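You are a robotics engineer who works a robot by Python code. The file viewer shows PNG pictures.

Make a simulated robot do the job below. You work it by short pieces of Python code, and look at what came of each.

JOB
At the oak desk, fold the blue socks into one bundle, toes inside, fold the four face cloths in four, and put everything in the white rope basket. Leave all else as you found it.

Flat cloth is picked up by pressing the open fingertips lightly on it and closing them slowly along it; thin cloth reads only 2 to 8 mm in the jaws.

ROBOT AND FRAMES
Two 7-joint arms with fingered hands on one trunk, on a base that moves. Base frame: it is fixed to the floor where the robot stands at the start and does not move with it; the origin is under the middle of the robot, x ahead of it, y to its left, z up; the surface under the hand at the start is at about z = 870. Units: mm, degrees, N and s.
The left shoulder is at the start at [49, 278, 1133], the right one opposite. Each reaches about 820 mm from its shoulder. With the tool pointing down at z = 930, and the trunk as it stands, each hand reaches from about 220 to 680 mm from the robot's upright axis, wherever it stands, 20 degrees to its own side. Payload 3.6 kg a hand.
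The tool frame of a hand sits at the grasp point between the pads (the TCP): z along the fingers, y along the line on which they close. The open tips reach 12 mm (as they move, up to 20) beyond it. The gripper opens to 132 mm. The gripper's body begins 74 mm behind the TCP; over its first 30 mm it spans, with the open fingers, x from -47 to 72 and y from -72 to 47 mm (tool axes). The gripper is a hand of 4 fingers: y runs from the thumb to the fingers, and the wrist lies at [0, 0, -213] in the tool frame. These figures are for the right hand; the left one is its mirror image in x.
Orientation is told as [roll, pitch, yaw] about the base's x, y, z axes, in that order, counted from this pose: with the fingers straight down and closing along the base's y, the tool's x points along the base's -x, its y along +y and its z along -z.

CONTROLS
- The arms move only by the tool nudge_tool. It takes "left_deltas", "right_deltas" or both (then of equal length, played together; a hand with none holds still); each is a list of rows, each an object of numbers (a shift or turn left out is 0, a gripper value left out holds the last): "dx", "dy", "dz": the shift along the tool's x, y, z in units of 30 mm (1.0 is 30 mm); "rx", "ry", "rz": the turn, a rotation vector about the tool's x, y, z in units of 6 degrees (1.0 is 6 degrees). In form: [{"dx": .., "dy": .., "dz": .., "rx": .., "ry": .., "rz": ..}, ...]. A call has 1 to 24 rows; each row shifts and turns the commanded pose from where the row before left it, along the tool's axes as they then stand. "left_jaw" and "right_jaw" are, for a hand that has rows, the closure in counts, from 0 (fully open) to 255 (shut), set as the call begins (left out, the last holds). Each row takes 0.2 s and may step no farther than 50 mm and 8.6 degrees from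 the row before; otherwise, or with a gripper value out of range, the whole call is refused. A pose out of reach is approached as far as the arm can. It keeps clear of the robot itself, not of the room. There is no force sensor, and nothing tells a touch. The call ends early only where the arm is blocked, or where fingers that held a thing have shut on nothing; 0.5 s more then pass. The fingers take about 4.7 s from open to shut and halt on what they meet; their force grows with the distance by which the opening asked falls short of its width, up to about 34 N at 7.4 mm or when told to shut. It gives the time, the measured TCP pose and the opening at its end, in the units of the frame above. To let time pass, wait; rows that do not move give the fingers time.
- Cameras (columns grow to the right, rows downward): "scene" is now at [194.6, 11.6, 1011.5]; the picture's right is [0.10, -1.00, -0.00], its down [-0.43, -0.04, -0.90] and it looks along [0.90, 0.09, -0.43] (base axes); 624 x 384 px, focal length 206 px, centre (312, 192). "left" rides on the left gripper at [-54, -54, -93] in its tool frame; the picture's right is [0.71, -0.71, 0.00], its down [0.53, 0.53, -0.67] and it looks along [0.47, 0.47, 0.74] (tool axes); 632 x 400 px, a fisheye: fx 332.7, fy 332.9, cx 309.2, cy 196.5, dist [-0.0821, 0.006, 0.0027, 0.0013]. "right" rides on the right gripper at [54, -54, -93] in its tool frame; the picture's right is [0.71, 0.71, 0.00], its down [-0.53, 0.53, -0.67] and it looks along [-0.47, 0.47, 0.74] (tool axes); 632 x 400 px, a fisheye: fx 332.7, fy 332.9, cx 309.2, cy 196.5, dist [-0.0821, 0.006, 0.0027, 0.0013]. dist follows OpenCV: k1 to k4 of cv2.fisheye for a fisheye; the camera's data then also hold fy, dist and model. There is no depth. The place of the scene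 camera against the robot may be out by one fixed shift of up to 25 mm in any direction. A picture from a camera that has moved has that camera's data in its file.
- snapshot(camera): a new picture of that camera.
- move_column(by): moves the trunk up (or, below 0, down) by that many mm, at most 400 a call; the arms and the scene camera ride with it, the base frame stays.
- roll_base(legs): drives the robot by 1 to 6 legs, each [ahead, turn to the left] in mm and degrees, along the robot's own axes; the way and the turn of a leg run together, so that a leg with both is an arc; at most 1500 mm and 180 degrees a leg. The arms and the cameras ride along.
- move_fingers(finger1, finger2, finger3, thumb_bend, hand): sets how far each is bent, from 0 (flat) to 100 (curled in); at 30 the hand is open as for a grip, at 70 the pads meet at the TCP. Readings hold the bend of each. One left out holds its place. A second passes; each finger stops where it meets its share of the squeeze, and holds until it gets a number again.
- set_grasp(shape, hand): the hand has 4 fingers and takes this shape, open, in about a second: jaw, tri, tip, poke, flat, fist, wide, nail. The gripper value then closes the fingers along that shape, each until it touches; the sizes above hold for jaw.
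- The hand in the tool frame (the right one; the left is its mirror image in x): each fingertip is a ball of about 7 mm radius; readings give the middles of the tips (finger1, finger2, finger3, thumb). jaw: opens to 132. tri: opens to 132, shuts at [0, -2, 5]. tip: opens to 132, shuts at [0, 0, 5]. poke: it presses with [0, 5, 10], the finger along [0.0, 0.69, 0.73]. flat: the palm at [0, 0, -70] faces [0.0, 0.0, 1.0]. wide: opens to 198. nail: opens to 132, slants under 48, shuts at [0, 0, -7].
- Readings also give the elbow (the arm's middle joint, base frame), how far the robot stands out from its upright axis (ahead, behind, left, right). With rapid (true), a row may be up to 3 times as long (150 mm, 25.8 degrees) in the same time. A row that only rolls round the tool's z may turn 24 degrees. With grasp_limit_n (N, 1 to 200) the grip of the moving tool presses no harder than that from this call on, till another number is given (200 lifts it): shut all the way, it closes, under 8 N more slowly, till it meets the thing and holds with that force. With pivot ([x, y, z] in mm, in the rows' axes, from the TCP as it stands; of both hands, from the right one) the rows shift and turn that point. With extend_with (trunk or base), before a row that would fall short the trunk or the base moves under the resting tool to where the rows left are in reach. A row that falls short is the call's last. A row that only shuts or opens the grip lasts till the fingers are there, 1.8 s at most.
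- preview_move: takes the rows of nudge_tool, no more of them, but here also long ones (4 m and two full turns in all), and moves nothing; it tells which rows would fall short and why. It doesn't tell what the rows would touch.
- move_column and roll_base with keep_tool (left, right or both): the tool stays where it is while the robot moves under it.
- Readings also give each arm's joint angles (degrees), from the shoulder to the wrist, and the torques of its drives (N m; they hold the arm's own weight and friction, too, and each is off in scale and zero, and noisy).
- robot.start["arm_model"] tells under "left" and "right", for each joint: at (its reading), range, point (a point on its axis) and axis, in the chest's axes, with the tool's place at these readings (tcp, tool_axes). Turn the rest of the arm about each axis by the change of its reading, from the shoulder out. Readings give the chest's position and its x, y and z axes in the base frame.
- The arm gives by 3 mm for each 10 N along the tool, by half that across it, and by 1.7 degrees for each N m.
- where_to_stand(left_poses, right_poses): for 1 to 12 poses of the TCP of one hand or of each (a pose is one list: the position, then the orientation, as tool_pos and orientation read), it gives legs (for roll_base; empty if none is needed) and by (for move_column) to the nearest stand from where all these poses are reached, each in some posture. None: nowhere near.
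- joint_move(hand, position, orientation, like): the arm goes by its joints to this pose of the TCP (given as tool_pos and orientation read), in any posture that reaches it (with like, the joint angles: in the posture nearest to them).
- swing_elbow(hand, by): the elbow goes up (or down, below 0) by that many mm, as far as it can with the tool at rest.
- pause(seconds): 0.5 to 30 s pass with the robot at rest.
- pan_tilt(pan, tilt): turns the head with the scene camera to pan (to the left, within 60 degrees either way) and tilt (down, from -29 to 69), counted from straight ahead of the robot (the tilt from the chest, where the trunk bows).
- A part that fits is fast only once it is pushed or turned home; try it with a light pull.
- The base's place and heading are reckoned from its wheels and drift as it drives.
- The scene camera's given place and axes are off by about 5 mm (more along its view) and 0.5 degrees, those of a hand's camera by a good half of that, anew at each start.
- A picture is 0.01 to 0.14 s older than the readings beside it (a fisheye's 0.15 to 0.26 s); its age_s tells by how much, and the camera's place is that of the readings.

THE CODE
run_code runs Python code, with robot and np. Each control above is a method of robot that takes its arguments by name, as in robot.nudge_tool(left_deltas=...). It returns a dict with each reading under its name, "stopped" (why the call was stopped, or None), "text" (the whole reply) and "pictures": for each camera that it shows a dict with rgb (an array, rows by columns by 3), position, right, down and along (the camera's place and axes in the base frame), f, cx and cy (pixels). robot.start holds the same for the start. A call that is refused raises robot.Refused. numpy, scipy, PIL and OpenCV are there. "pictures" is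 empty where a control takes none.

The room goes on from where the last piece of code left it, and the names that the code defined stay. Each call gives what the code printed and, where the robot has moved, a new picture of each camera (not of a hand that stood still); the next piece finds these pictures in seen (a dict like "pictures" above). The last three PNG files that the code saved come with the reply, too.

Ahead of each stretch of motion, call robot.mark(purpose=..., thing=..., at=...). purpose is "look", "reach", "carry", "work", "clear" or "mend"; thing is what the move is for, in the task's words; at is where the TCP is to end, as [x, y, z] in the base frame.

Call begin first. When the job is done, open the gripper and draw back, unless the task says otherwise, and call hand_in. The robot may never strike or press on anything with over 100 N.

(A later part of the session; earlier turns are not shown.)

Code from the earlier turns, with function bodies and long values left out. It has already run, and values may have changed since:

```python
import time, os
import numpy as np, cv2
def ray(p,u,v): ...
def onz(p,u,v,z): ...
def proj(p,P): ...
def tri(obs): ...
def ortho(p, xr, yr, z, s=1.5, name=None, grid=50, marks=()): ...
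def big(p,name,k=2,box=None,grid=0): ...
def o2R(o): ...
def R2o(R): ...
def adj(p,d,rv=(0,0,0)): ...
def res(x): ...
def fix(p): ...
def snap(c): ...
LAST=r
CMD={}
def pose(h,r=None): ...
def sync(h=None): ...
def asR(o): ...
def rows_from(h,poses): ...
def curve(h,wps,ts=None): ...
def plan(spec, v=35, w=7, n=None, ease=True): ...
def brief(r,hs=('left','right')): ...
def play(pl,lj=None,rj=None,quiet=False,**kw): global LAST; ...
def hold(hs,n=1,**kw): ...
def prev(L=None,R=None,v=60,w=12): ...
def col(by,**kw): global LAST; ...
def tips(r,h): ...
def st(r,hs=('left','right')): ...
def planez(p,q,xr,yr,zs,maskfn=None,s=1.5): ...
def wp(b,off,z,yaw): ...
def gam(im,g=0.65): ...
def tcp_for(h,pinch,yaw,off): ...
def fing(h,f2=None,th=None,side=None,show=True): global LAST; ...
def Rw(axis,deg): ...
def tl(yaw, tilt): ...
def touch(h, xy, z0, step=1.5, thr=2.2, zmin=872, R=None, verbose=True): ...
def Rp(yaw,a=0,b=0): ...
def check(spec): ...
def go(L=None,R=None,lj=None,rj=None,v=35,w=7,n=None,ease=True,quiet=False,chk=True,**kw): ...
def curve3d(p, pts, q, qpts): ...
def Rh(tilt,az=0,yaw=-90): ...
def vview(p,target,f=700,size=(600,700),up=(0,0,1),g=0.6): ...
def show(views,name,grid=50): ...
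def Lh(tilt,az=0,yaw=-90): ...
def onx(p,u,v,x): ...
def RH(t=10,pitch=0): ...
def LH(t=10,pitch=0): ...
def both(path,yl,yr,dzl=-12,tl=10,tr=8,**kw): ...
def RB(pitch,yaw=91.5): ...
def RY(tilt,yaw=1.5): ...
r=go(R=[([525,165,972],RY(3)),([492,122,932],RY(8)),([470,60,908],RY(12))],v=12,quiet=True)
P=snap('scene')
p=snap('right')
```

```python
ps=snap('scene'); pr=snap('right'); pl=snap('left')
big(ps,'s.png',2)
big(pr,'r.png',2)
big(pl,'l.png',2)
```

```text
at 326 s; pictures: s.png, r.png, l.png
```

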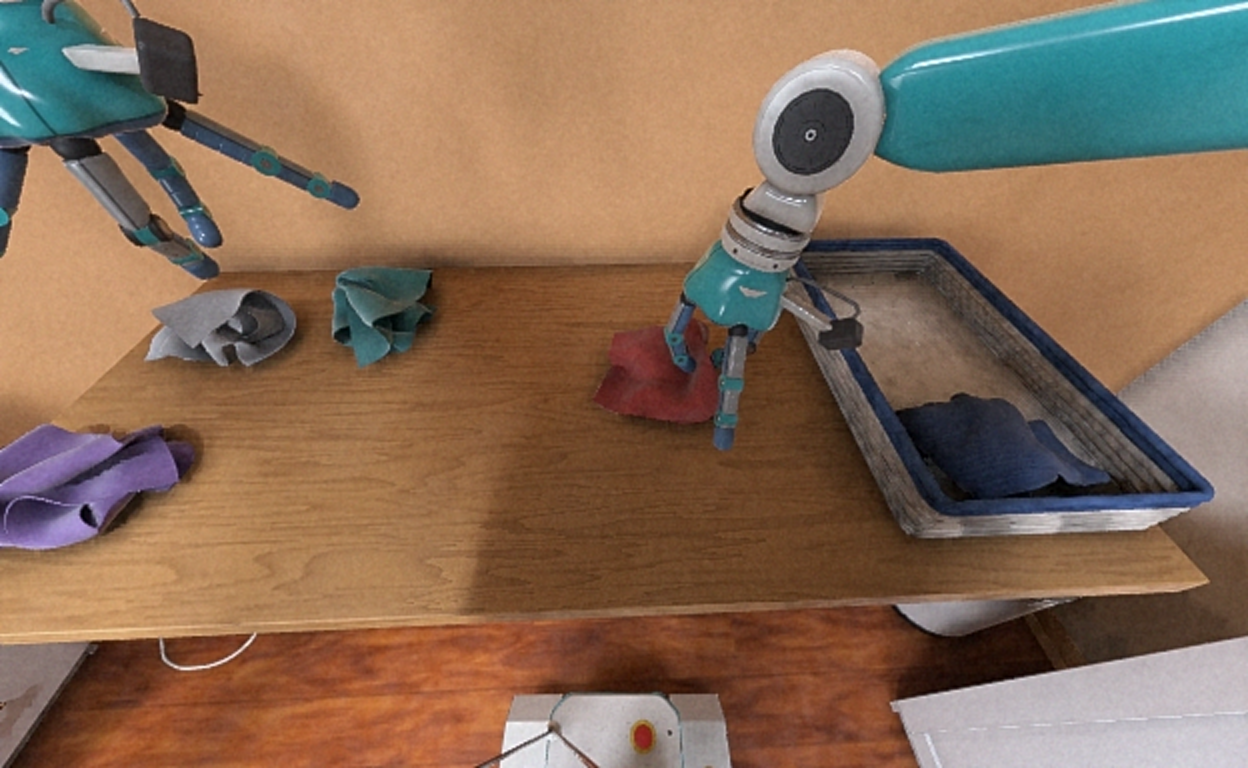

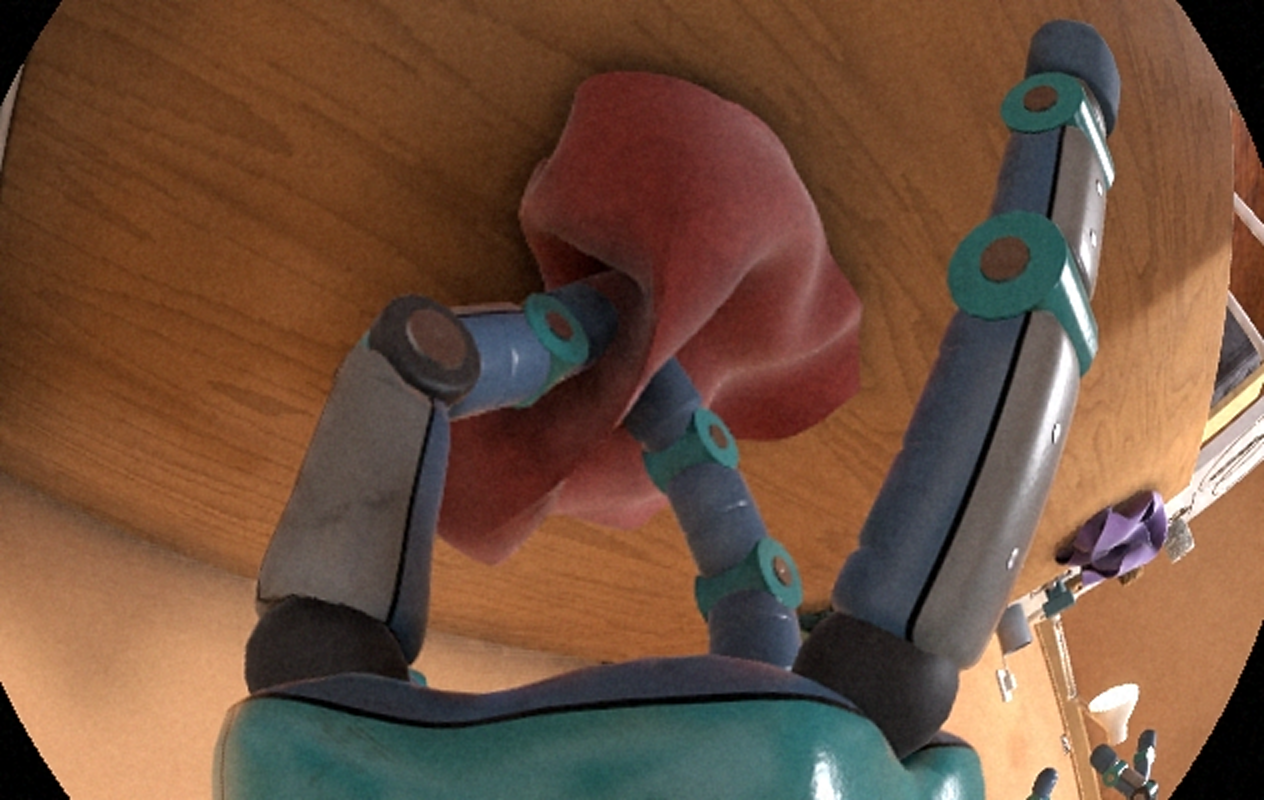

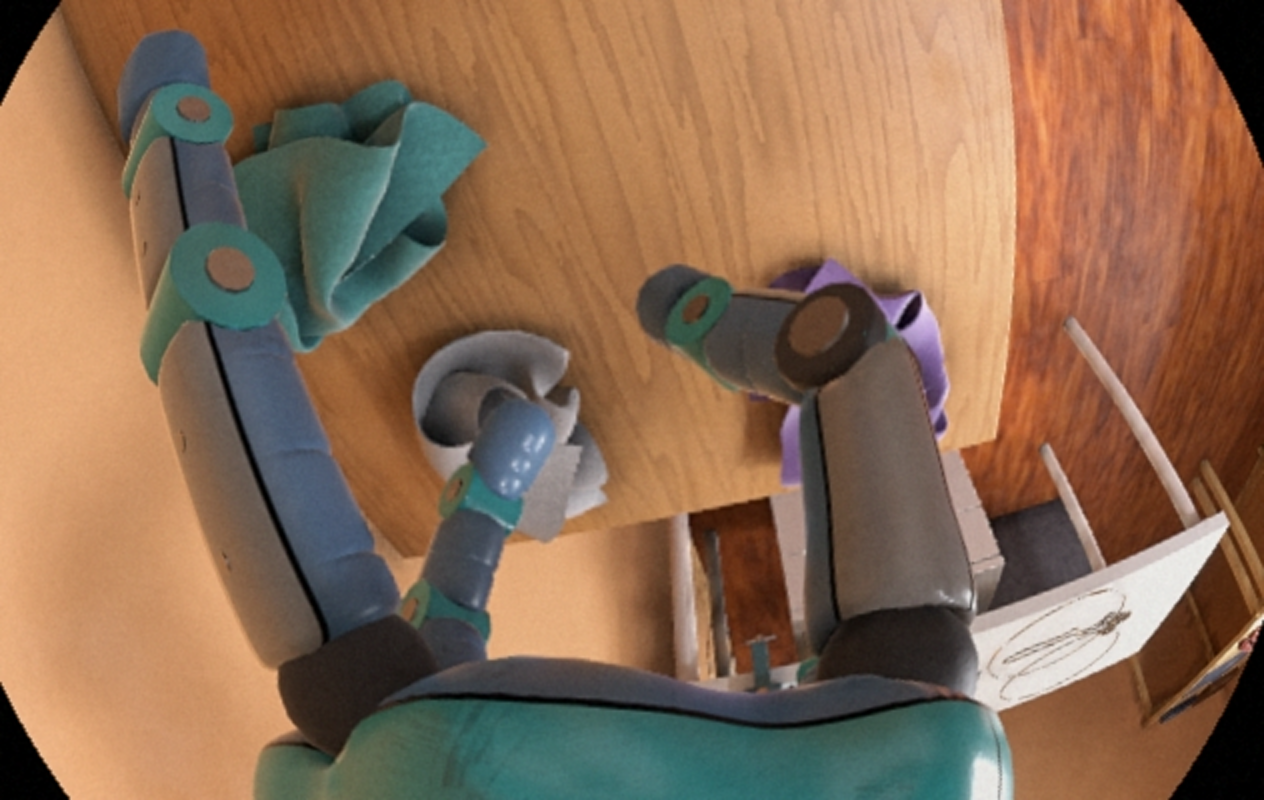

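```python
print(CMD)
brief(LAST)
v1=vview(ps,[470,100,885],f=1100,size=(800,650))
v2=vview(pr,[470,100,885],f=380,size=(800,650))
show([v1,v2],'a.png')
print(pr['position'],pl['position'],ps['position'])
```

```text
{'left': (array([ 445.,  430., 1050.]), array([[-0.5,  0.9,  0. ],
       [ 0.9,  0.5,  0. ],
       [ 0. ,  0. , -1. ]])), 'right': (array([470.,  60., 908.]), array([[-1. , -0. ,  0. ],
       [-0. ,  1. ,  0.2],
       [-0. ,  0.2, -1. ]]))}
t=326.1 stopped=None
 left pos [ 445.   429.7 1049.9] ori [  0.2  -0.1 -60.2] open 85.6 | cmd-meas [0.  0.3 0.1] | q [ 102.   59. -126.  112.  -83.   45.  -88.]
 right pos [470.5  60.5 907.5] ori [11.9 -0.2  1.3] open 85.0 | cmd-meas [-0.5 -0.5  0.5] | q [ 55.  30. -76.  82.  69. -64. -30.]
[417.9 -12.4 985.8] [ 425.7  354.8 1142. ] [ 185.5  136.5 1196.7]
at 326 s; pictures: a.png
```

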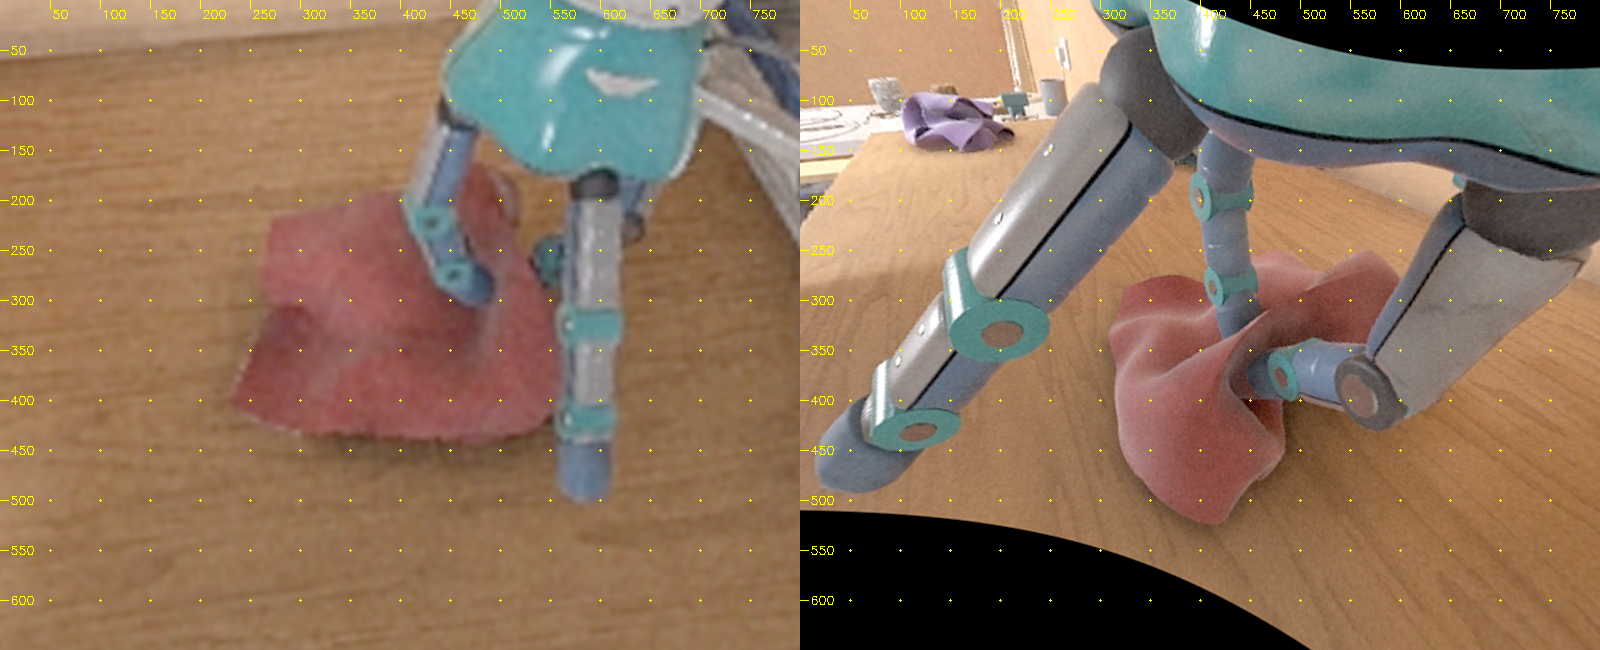

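```python
robot.mark(purpose='mend',thing='red face cloth',at=[440,130,1160])
r=go(L=[([445,425,1055],Lh(20,0,-70)),([443,385,1055],Lh(55,0,-85)),([440,340,1050],Lh(75))],
     R=[([467,72,990],RY(12,-15)),([452,105,1100],RY(11,-60)),([440,130,1160],Rh(10))],v=30,w=7)
brief(r)
r=robot.pause(seconds=0.5)
ps=snap('scene'); pl=snap('left'); pr=snap('right')
T=[440,150,1085]
v1=vview(ps,T,f=750,size=(600,700)); v2=vview(pl,T,f=750,size=(600,700)); v3=vview(pr,T,f=400,size=(500,700),up=(1,0,0))
show([v1,v2,v3],'a.png')
```

```text
t=330.1 stopped=None
 left pos [ 440.1  339.9 1049.7] ori [ -0.9 -74.9 -89.3] open 85.6 | cmd-meas [-0.1  0.1  0.3] | q [  14.   38.  -16.   90.  -67.   74. -172.]
 right pos [ 440.2  130.1 1160. ] ori [ -0.1   9.9 -90.2] open 85.0 | cmd-meas [-0.2 -0.1  0. ] | q [ 73.  27. -56. 100.  80. -96.  82.]
t=330.1 stopped=None
 left pos [ 440.1  339.9 1049.7] ori [ -0.9 -74.9 -89.3] open 85.6 | cmd-meas [-0.1  0.1  0.3] | q [  14.   38.  -16.   90.  -67.   74. -172.]
 right pos [ 440.2  130.1 1160. ] ori [ -0.1   9.9 -90.2] open 85.0 | cmd-meas [-0.2 -0.1  0. ] | q [ 73.  27. -56. 100.  80. -96.  82.]
at 331 s; pictures: scene, right, left, a.png
```

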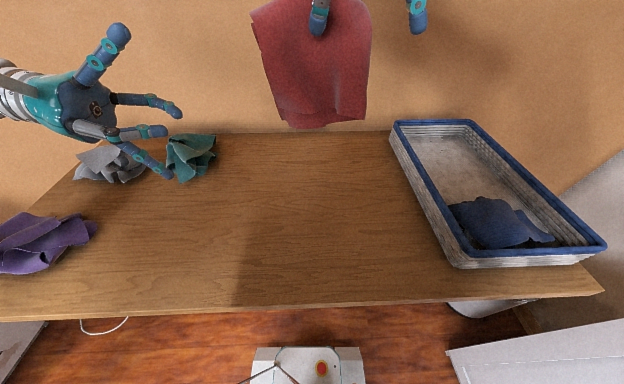

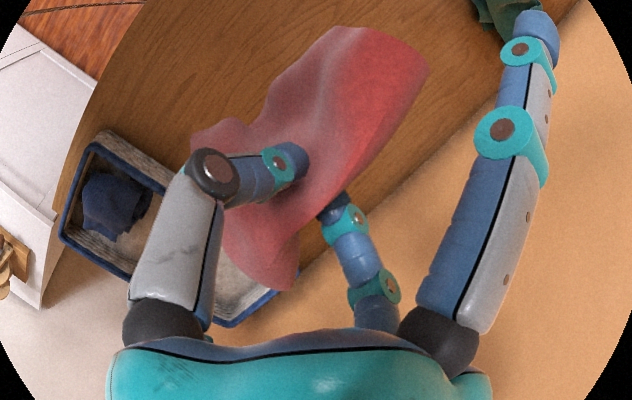

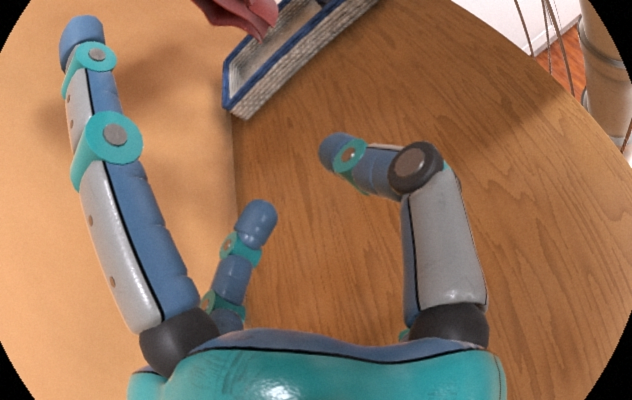

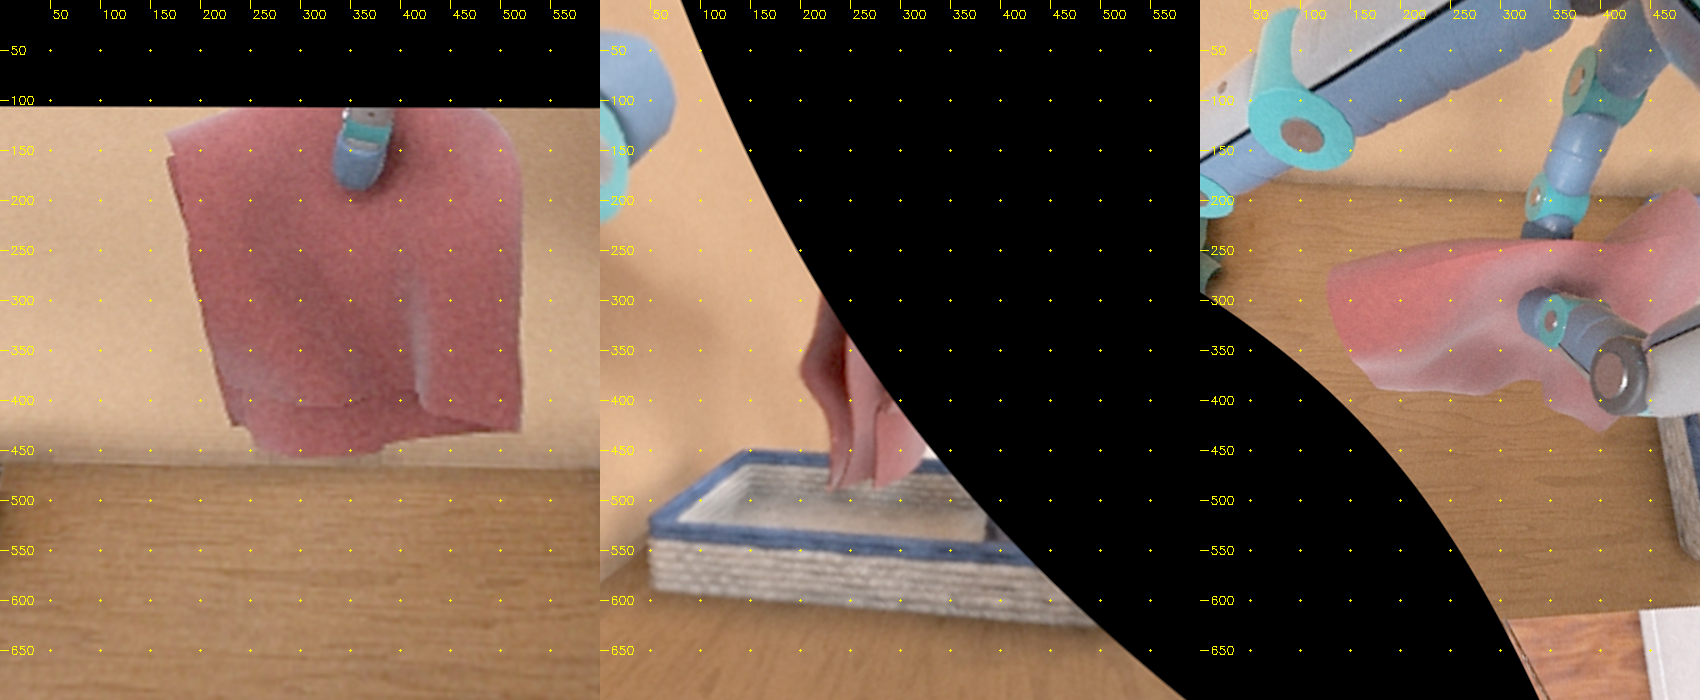

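```python
P0=np.array(LAST['right_tool_pos']); R0=o2R(LAST['right_orientation'])
def intool(p,u,v,P0,R0):
    d=ray(p,u,v); o=np.array(p['position'])
    if isinstance(d,tuple): d=d[-1]
    ot=R0.T@(o-P0); dt=R0.T@d
    s=-ot[0]/dt[0]; return ot+s*dt
for n,(u,v) in dict(th_knuckle=(213,173),th_dist=(277,162),th_tip=(295,157),th_out=(192,160),th_base=(165,330),f_dist=(345,220),f_mid=(382,288)).items():
    print(n,intool(pr,u,v,P0,R0))
for n,(u,v) in dict(topL=(167,135),botL=(233,425),botmid=(300,455),botR=(521,430),topR=(515,140)).items():
    print(n,onx(v1,u,v,440))
ortho(ps,(280,720),(-330,-20),916,s=2,name='a.png')
ortho(ps,(280,720),(-330,-20),875,s=2,name='b.png')
print(LAST['right_fingertips'])
```

```text
th_knuckle [  0.  -35.1 -25.2]
th_dist [  0.  -14.8  -0.9]
th_tip [ 0.  -6.8  9.9]
th_out [  0.  -41.9 -25.8]
th_base [  0.  -35.7 -70.4]
f_dist [ 0.  19.9 -4.5]
f_mid [  0.   39.  -27.1]
topL [ 440.   194.3 1162.1]
botL [ 440.   176.2 1052.5]
botmid [ 440.   150.  1039.7]
botR [ 440.    65.4 1053.6]
topR [ 440.    79.8 1161.3]
[[98.4, -0.3, -11.6], [0.3, 8.0, 4.7], [-96.3, -0.2, -10.9], [-0.5, -7.2, 4.1]]
at 331 s; pictures: a.png, b.png
```

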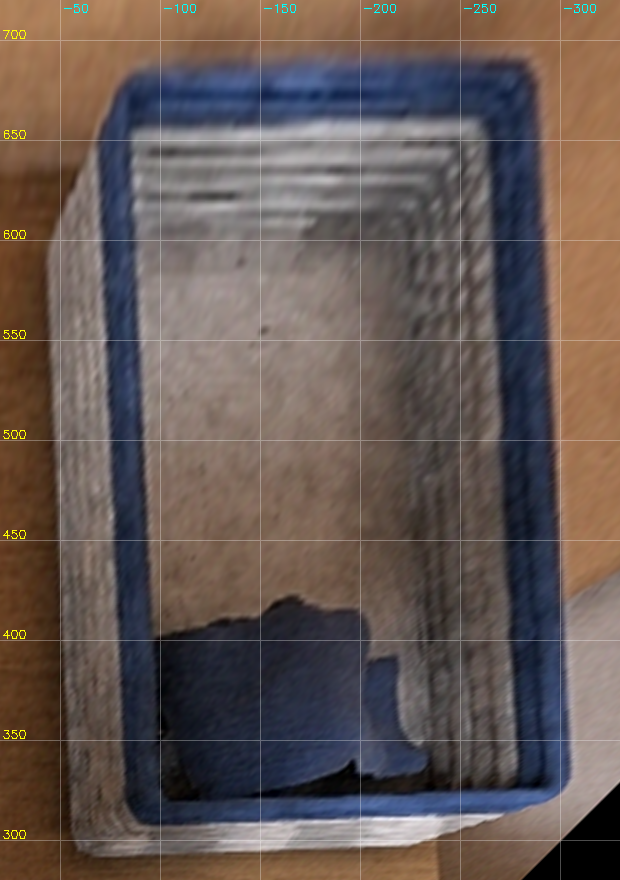

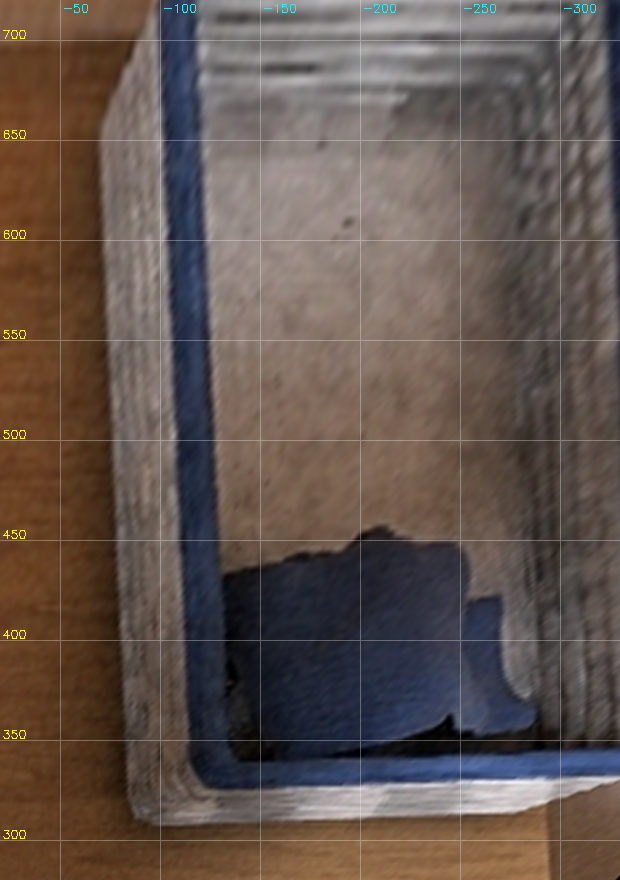

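```python
def RQ(tilt,pitch=4,yaw=1.5): return Rw([0,1,0],-pitch)@RY(tilt,yaw)
robot.mark(purpose='carry',thing='red face cloth',at=[578,-218,922])
wp=[([480,95,1120],Rh(8,0,-60)),([540,35,1050],RQ(4,2,-15)),([570,-15,1003],RQ(4)),([575,-50,986],RQ(10)),([577,-92,964],RQ(22)),([578,-132,944],RQ(32)),([578,-175,930],RQ(32)),([578,-218,922],RQ(28))]
r=go(R=wp,v=20,w=6)
brief(r,['right'])
ps=snap('scene'); pr=snap('right')
T=[570,-180,890]
v1=vview(ps,T,f=1500,size=(800,650)); v2=vview(pr,T,f=380,size=(800,650))
show([v1,v2],'a.png')
```

```text
Traceback (most recent call last):
  File "code115", line 4, in <module>
    r=go(R=wp,v=20,w=6)
  File "code66", line 13, in go
    if chk: check(spec)
            ~~~~~^^^^^^
  File "code66", line 8, in check
    if 'fall short' in r['text']: raise RuntimeError(r['text'])
                                  ^^^^^^^^^^^^^^^^^^^^^^^^^^^^^
RuntimeError: right hand would fall short: row 8 (row 8: the arm is stretched; short by 20.0 mm and 2.0 degrees; the last pose is in reach with the trunk moved by -150.0 mm; with extend_with the robot looks for a place from which the rows are in reach)
right fingertips at the last pose, as now bent (base frame): [[571.0, -148.0, 991.0], [586.0, -215.0, 919.0], [584.0, -301.0, 871.0], [571.0, -215.0, 918.0]]
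at 331 s; pictures: scene
```

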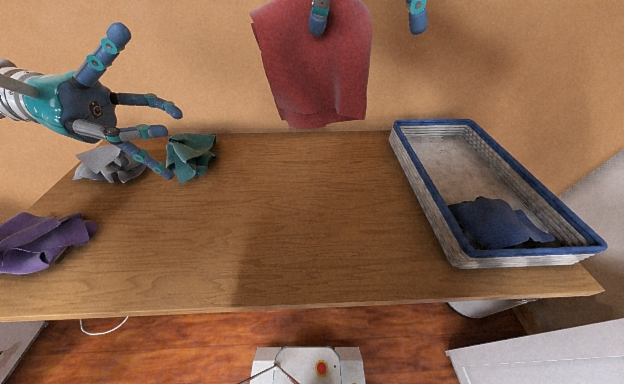

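```python
print(RQ(28)); print(RY(28))
P,Q=curve('right',wp)
print(P); print(Q[-1])
print(rows_from('right',list(zip(P[1:],Q[1:]))))
```

```text
[[-0.1  1.   0. ]
 [ 0.8  0.   0.6]
 [ 0.6  0.1 -0.8]]
[[-0.   1.  -0. ]
 [ 0.8  0.   0.6]
 [ 0.6  0.  -0.8]]
[[ 440.  130. 1160.]
 [ 480.   95. 1120.]
 [ 540.   35. 1050.]
 [ 570.  -15. 1003.]
 [ 575.  -50.  986.]
 [ 577.  -92.  964.]
 [ 578. -132.  944.]
 [ 578. -175.  930.]
 [ 578. -218.  922.]]
[[-0.1  1.   0. ]
 [ 0.8  0.   0.6]
 [ 0.6  0.1 -0.8]]
[{'dx': -1.3804732820701502, 'dy': 1.3333333333333333, 'dz': 1.110487463404859, 'rx': -1.0257254352169125, 'ry': 1.2018731636195776, 'rz': 9.985378756348013}, {'dx': 0.23167855433824072, 'dy': 2.9980511365366898, 'dz': 2.098203725717606, 'rx': 0.617346171079969, 'ry': -0.34639005924609356, 'rz': -7.536468516841228}, {'dx': -1.6972213694546356, 'dy': 1.3789610707649012, 'dz': 1.204212693257993, 'rx': 0.15044656797699038, 'ry': 0.03551071117781041, 'rz': -2.78869817951029}, {'dx': -1.2736201885806018, 'dy': 0.09986963084581074, 'dz': 0.2791373713328849, 'rx': -0.02234950388813142, 'ry': 0.9997342787777644, 'rz': -0.005645486042583701}, {'dx': -1.5669509696540709, 'dy': -0.018457969818288473, 'dz': 0.21574564716947378, 'rx': -0.044699007776262734, 'ry': 1.9994685575555293, 'rz': -0.011290972085167326}, {'dx': -1.4839520112773523, 'dy': -0.047208311342519356, 'dz': -0.1378083339258596, 'rx': -0.037249173146885584, 'ry': 1.66622379796294, 'rz': -0.009409143404306099}, {'dx': -1.3766442621323336, 'dy': -0.06678420136396528, 'dz': -0.6104200752011043, 'rx': 0.0, 'ry': 0.0, 'rz': 0.0}, {'dx': -1.243741724450125, 'dy': -0.05069717250384526, 'dz': -0.7590071640752147, 'rx': 0.014899669258754208, 'ry': -0.6664895191851755, 'rz': 0.003763657361722366}]
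at 331 s; pictures: none, as the robot has not moved
```

```python
R0=np.diag([-1.,1.,-1.])
import types
used={}
def names(c):
    s=set(c.co_names)
    for k in c.co_consts:
        if isinstance(k,types.CodeType): s|=names(k)
    return s
G=globals()
for k,fn in list(G.items()):
    if isinstance(fn,types.FunctionType) and fn.__globals__ is G:
        for nm in names(fn.__code__):
            if nm in G and not isinstance(G[nm],(types.FunctionType,types.ModuleType,type)): used.setdefault(nm,[]).append(k)
print(used)
print(np.round(o2R(LAST['right_orientation'])-CMD['right'][1],3)); print(np.round(o2R(LAST['left_orientation'])-CMD['left'][1],3))
print(RQ(28))
```

```text
{'R0': ['o2R', 'R2o'], 'T': ['R2o', 'tips', 'adj', 'rows_from', 'plan', 'intool'], 'S0': ['res'], 'pairs': ['res'], 'known': ['res'], 'SOFF': ['fix'], 'SROT': ['fix'], 'robot': ['snap', 'play', 'prev', 'col', 'fing', 'check'], 'LAST': ['pose', 'play', 'col', 'fing'], 'CMD': ['sync', 'rows_from', 'curve', 'brief', 'play', 'hold', 'st', 'touch']}
[[ 0. -0. -0.]
 [ 0. -0. -0.]
 [-0. -0. -0.]]
[[-0. -0. -0.]
 [ 0. -0.  0.]
 [ 0. -0. -0.]]
[[-1.  -0.1  0.1]
 [-0.   0.9  0.5]
 [-0.1  0.5 -0.9]]
at 331 s; pictures: none, as the robot has not moved
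```

```python
robot.mark(purpose='carry',thing='red face cloth',at=[578,-218,922])
wp=[([480,95,1120],Rh(8,0,-60)),([540,35,1050],RQ(4,2,-15)),([570,-15,1003],RQ(4)),([575,-50,986],RQ(10)),([577,-92,964],RQ(22)),([578,-132,944],RQ(32)),([578,-175,930],RQ(32)),([578,-218,922],RQ(28))]
r=go(R=wp,v=20,w=6)
brief(r,['right'])
ps=snap('scene'); pr=snap('right')
tg=[570,-180,890]
v1=vview(ps,tg,f=1500,size=(800,650)); v2=vview(pr,tg,f=380,size=(800,650))
show([v1,v2],'a.png')
```

```text
t=338.7 stopped=None
 right pos [ 578.1 -219.1  922.3] ori [28.  -4.8  1.2] open 85.0 | cmd-meas [-0.1  1.1 -0.3] | q [  48.   42.  -49.   37.  100.  -70. -104.]
t=338.7 stopped=None
 right pos [ 578.1 -219.1  922.3] ori [28.  -4.8  1.2] open 85.0 | cmd-meas [-0.1  1.1 -0.3] | q [  48.   42.  -49.   37.  100.  -70. -104.]
at 339 s; pictures: scene, right, a.png
```

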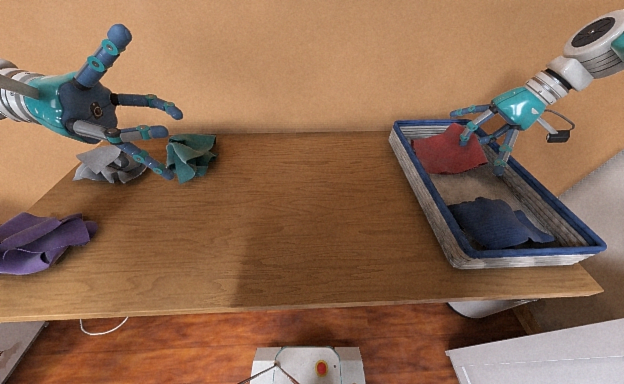

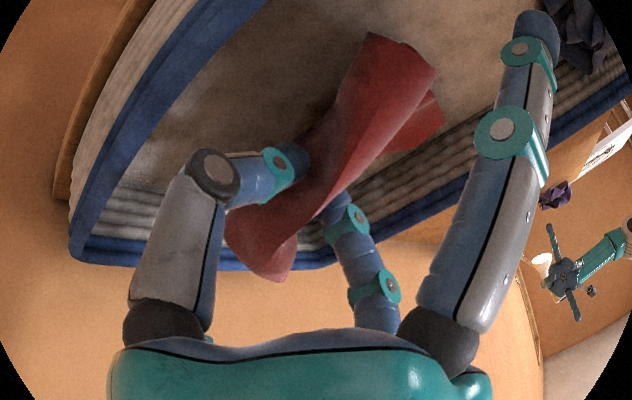

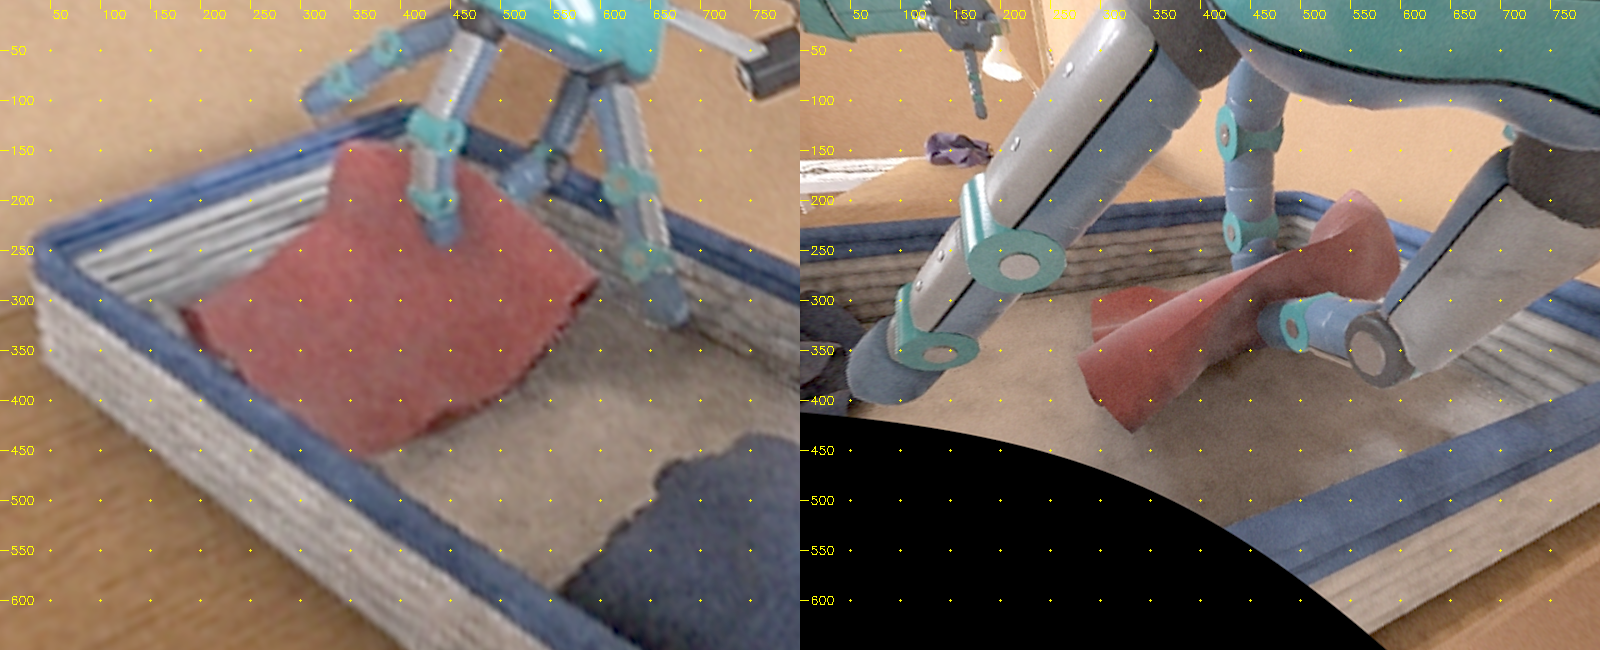

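```python
for (u,v,z) in [(185,312,882),(350,455,882),(595,283,915),(340,145,930)]: print(onz(v1,u,v,z))
robot.mark(purpose='carry',thing='red face cloth',at=[578,-220,915])
r=go(R=[([578,-220,915],RQ(28))],v=10,n=1,quiet=True)
robot.mark(purpose='clear',thing='red face cloth',at=[500,-190,1030])
fing('right',58,74,0)
r=go(R=[([578,-232,926],RQ(28)),([572,-240,955],RQ(25)),([545,-225,1000],RQ(15)),([505,-185,1035],RQ(5,0))],v=22,w=6,quiet=True)
brief(r,['right'])
ps=snap('scene'); pr=snap('right')
tg=[570,-180,880]
v1=vview(ps,tg,f=1500,size=(800,650)); v2=vview(pr,tg,f=700,size=(800,650),up=(1,0,0))
show([v1,v2],'a.png')
```

```text
[ 643.3 -127.2  882. ]
[ 524.1 -119.5  882. ]
[ 515.4 -229.9  915. ]
[ 647.6 -211.1  930. ]
t 340.7 right open 84.3 bend [0.0, 57.0, 5.0, 73.0] tips [[98.4, -0.3, -11.6], [-0.5, 28.1, 4.7], [-96.3, -0.2, -10.9], [-0.3, -0.7, 1.0]] pos [577.9, -219.8, 915.3] None
t=343.1 stopped=None
 right pos [ 505.  -184.8 1034.7] ori [ 5.  -0.3  1.5] open 84.3 | cmd-meas [ 0.  -0.2  0.3] | q [ 54.  63. -60.  93.  83. -78. -53.]
at 343 s; pictures: scene, right, a.png
```

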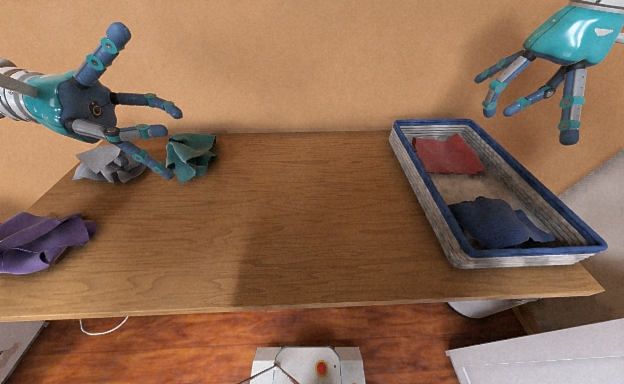

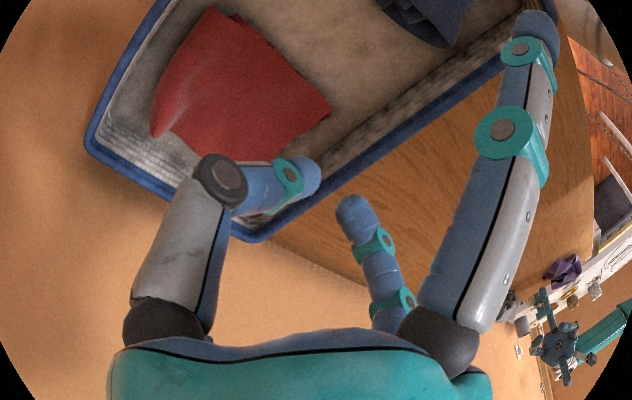

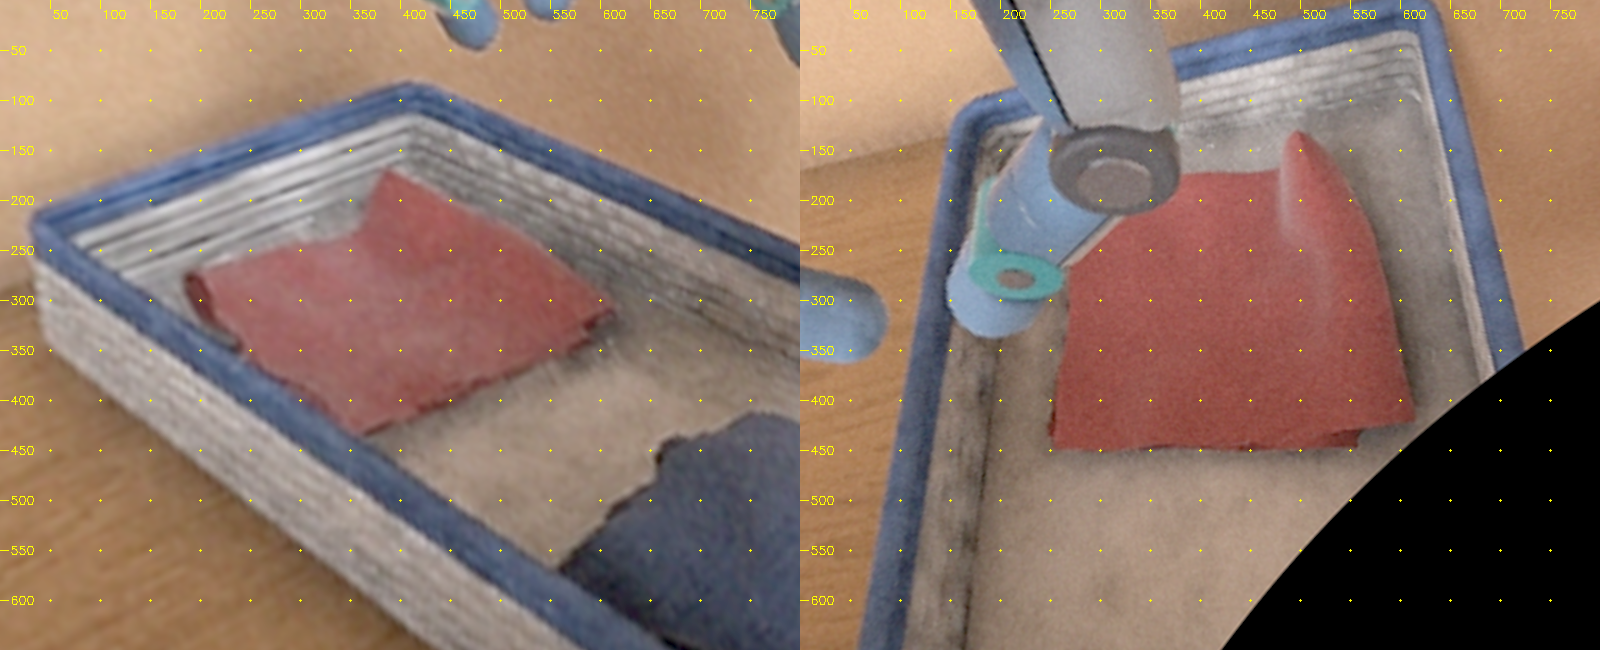

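```python
robot.mark(purpose='reach',thing='green face cloth',at=[505,425,985])
r=go(L=[([462,385,1040],Lh(45)),([490,415,1010],Lh(15)),([505,425,985],Lh(0))],v=30,w=8,quiet=True)
brief(r,['left'])
ps=snap('scene'); pl=snap('left')
tg=[550,440,885]
v1=vview(ps,tg,f=1800,size=(800,650)); v2=vview(pl,tg,f=750,size=(800,650))
show([v1,v2],'a.png')
```

```text
t=346.0 stopped=None
 left pos [505.9 424.8 984.7] ori [  0.2   0.3 -90. ] open 85.6 | cmd-meas [-0.9  0.2  0.3] | q [  45.   46.  -50.   91. -117.   90. -134.]
at 346 s; pictures: scene, left, a.png
```

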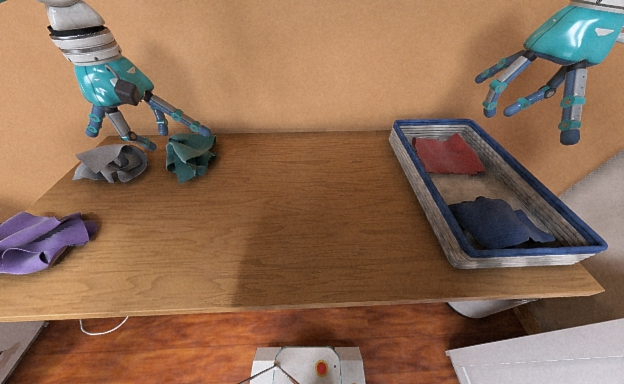

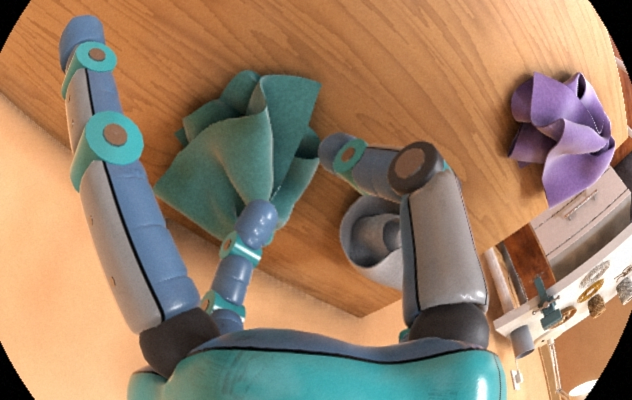

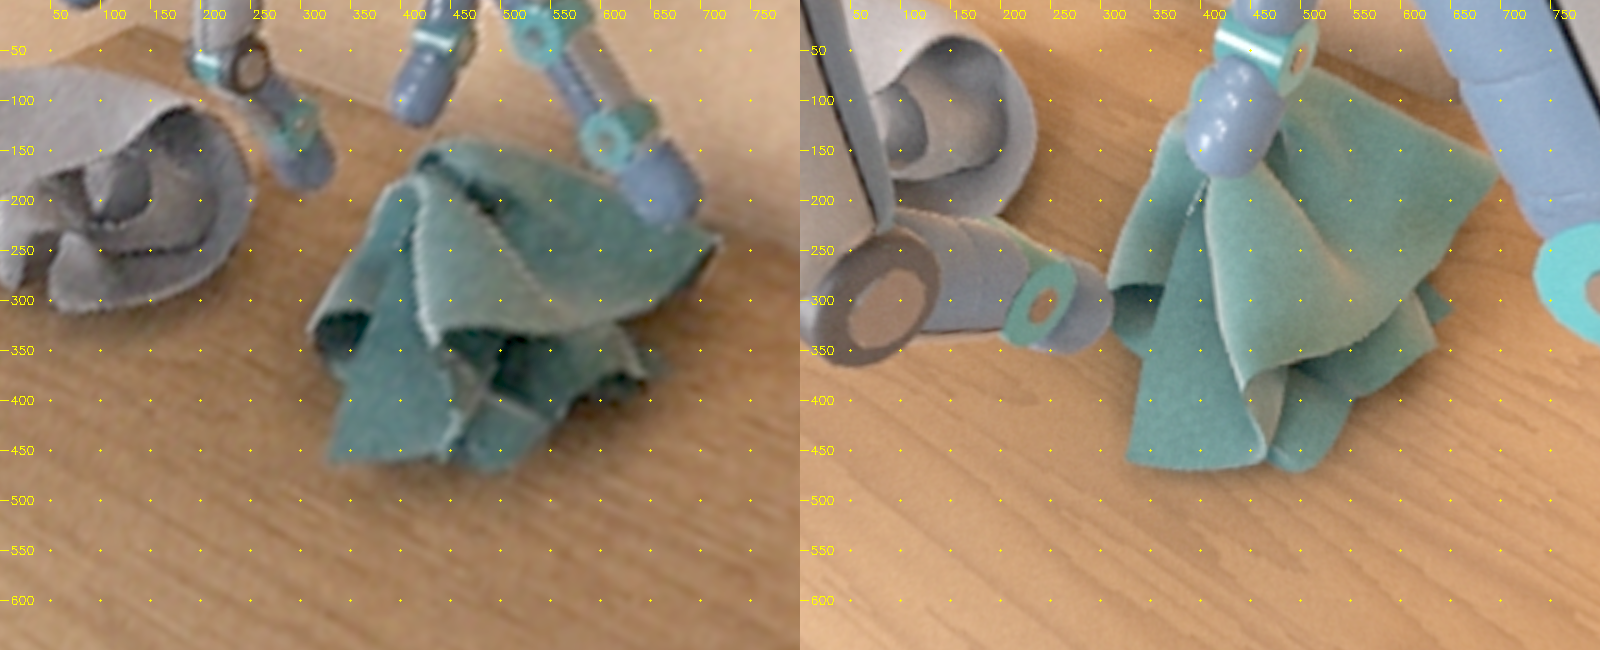

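```python
LO=np.array([5,5,3.])
def shifted(v,d):
    q=dict(v); q['position']=np.array(v['position'])+d; return q
v1s=shifted(v1,LO)   # scene view in the left hand's frame
for n,a,b in [('near corner',(328,461),(326,459)),('right corner',(720,241),(697,167)),('fold bottom',(445,460),(463,459)),('ridge tip',(435,340),(444,388)),('left loop',(308,330),(308,290)),('low corner',(672,365),(652,315))]:
    print(n,tri([(v1s,*a),(v2,*b)]), onz(v2,*b,876))
ortho(pl,(460,700),(330,570),880,s=3,name='a.png',grid=20)
```

```text
near corner (array([509.4, 436.7, 865.2]), [1.0, 1.0]) [505.9 434.  876. ]
right corner (array([659.8, 393.4, 889.6]), [1.4, 1.4]) [672.9 395.6 876. ]
fold bottom (array([530. , 404.7, 869.4]), [1.5, 1.5]) [528.7 402.5 876. ]
ridge tip (array([528.9, 410.7, 910.3]), [0.5, 0.5]) [544.2 419.6 876. ]
left loop (array([546.8, 475.6, 877.2]), [1.0, 1.0]) [548.  475.4 876. ]
low corner (array([610.5, 379.9, 870.8]), [1.9, 1.9]) [604.6 380.5 876. ]
at 346 s; pictures: a.png
```

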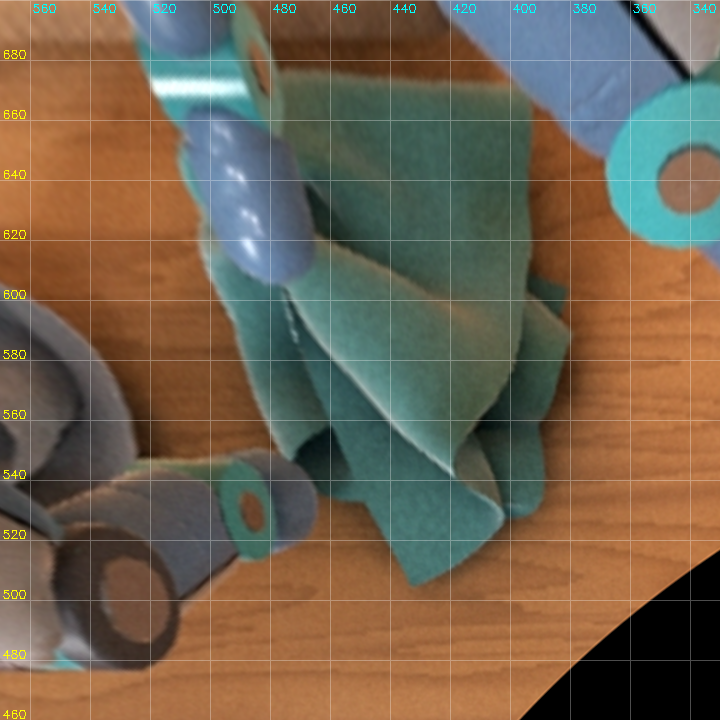

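```python
robot.mark(purpose='reach',thing='green face cloth',at=[543,423,897])
fing('left',56,56,0,show=False)
r=go(L=[([532,424,945],Rp(-108)),([543,423,918],Rp(-115)),([543,423,897],Rp(-115))],v=18,w=7,quiet=True)
st(r,['left'])
pl=snap('left'); v2=vview(pl,[543,423,890],f=450,size=(600,600))
fing('left',76,76,0)
pl=snap('left'); v3=vview(pl,[543,423,890],f=450,size=(600,600))
show([v2,v3],'a.png')
```

```text
left cmd z 897.0 meas [542.9 422.5 896.1] ori [   0.1    0.  -115. ] open 89.0 tips [ 0.6 29.7  5.1] [ -0.5 -29.3   6. ] tq [12.35, 4.83, 4.2, 1.69, -0.17, -0.01, 0.06]
t 350.0 left open 84.3 bend [0.0, 68.0, 0.0, 71.0] tips [[-97.6, -0.6, -11.0], [0.5, 10.3, 5.1], [98.7, -0.1, -12.0], [-0.2, -2.3, 3.1]] pos [542.8, 422.7, 896.5] None
at 350 s; pictures: scene, left, a.png
```

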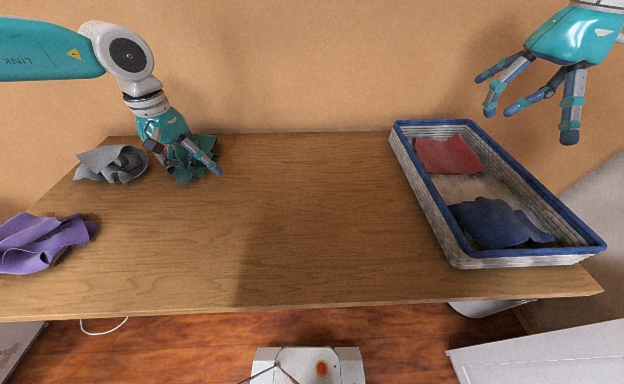

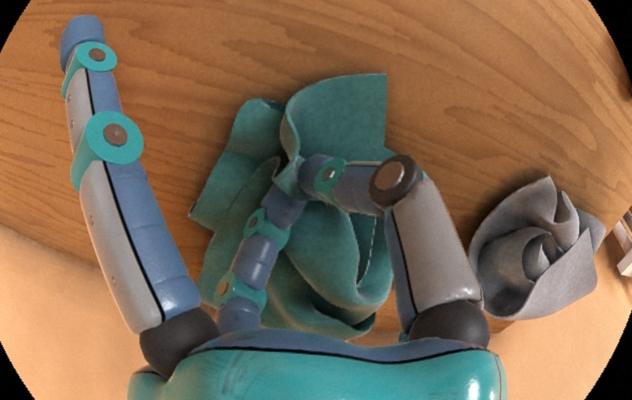

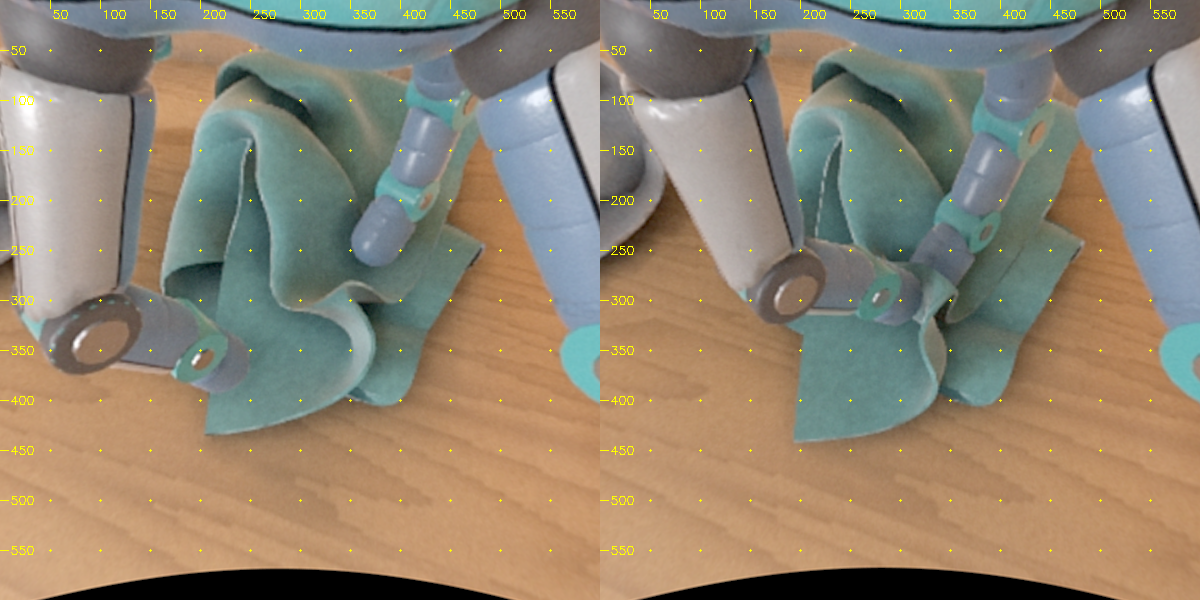

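```python
robot.mark(purpose='carry',thing='green face cloth',at=[450,230,1230])
r=go(L=[([535,415,1000],Rp(-108)),([490,330,1140],Rp(-88)),([450,230,1230],Rp(-70))],
     R=[([490,-150,1060],Rh(25,0,-30)),([468,-85,1085],Rh(60,0,-70)),([450,0,1090],Rh(88))],v=32,w=8,quiet=True)
fing('right',60,60,0,show=False)
brief(LAST)
def look3(tg,cams=('scene','right'),fs=(650,650),size=(700,750),name='a.png',ups=None):
    global VW
    VW=[]
    for i,c in enumerate(cams):
        p=snap(c); VW.append(vview(p,tg,f=fs[i],size=size,up=(0,0,1) if ups is None else ups[i]))
    show(VW,name); return VW
look3([450,200,1085]);
```

```text
t=355.4 stopped=None
 left pos [ 449.5  229.4 1229.5] ori [  0.    0.1 -70. ] open 84.3 | cmd-meas [0.5 0.6 0.5] | q [ 87.  37. -62. 100. -85. 100. -79.]
 right pos [ 450.6   -0.5 1090.4] ori [  3.2  87.9 -86.8] open 87.6 | cmd-meas [-0.6  0.5 -0.4] | q [ 24.  46. -37.  88. 143. -61.  -8.]
at 356 s; pictures: scene, right, left, a.png
```

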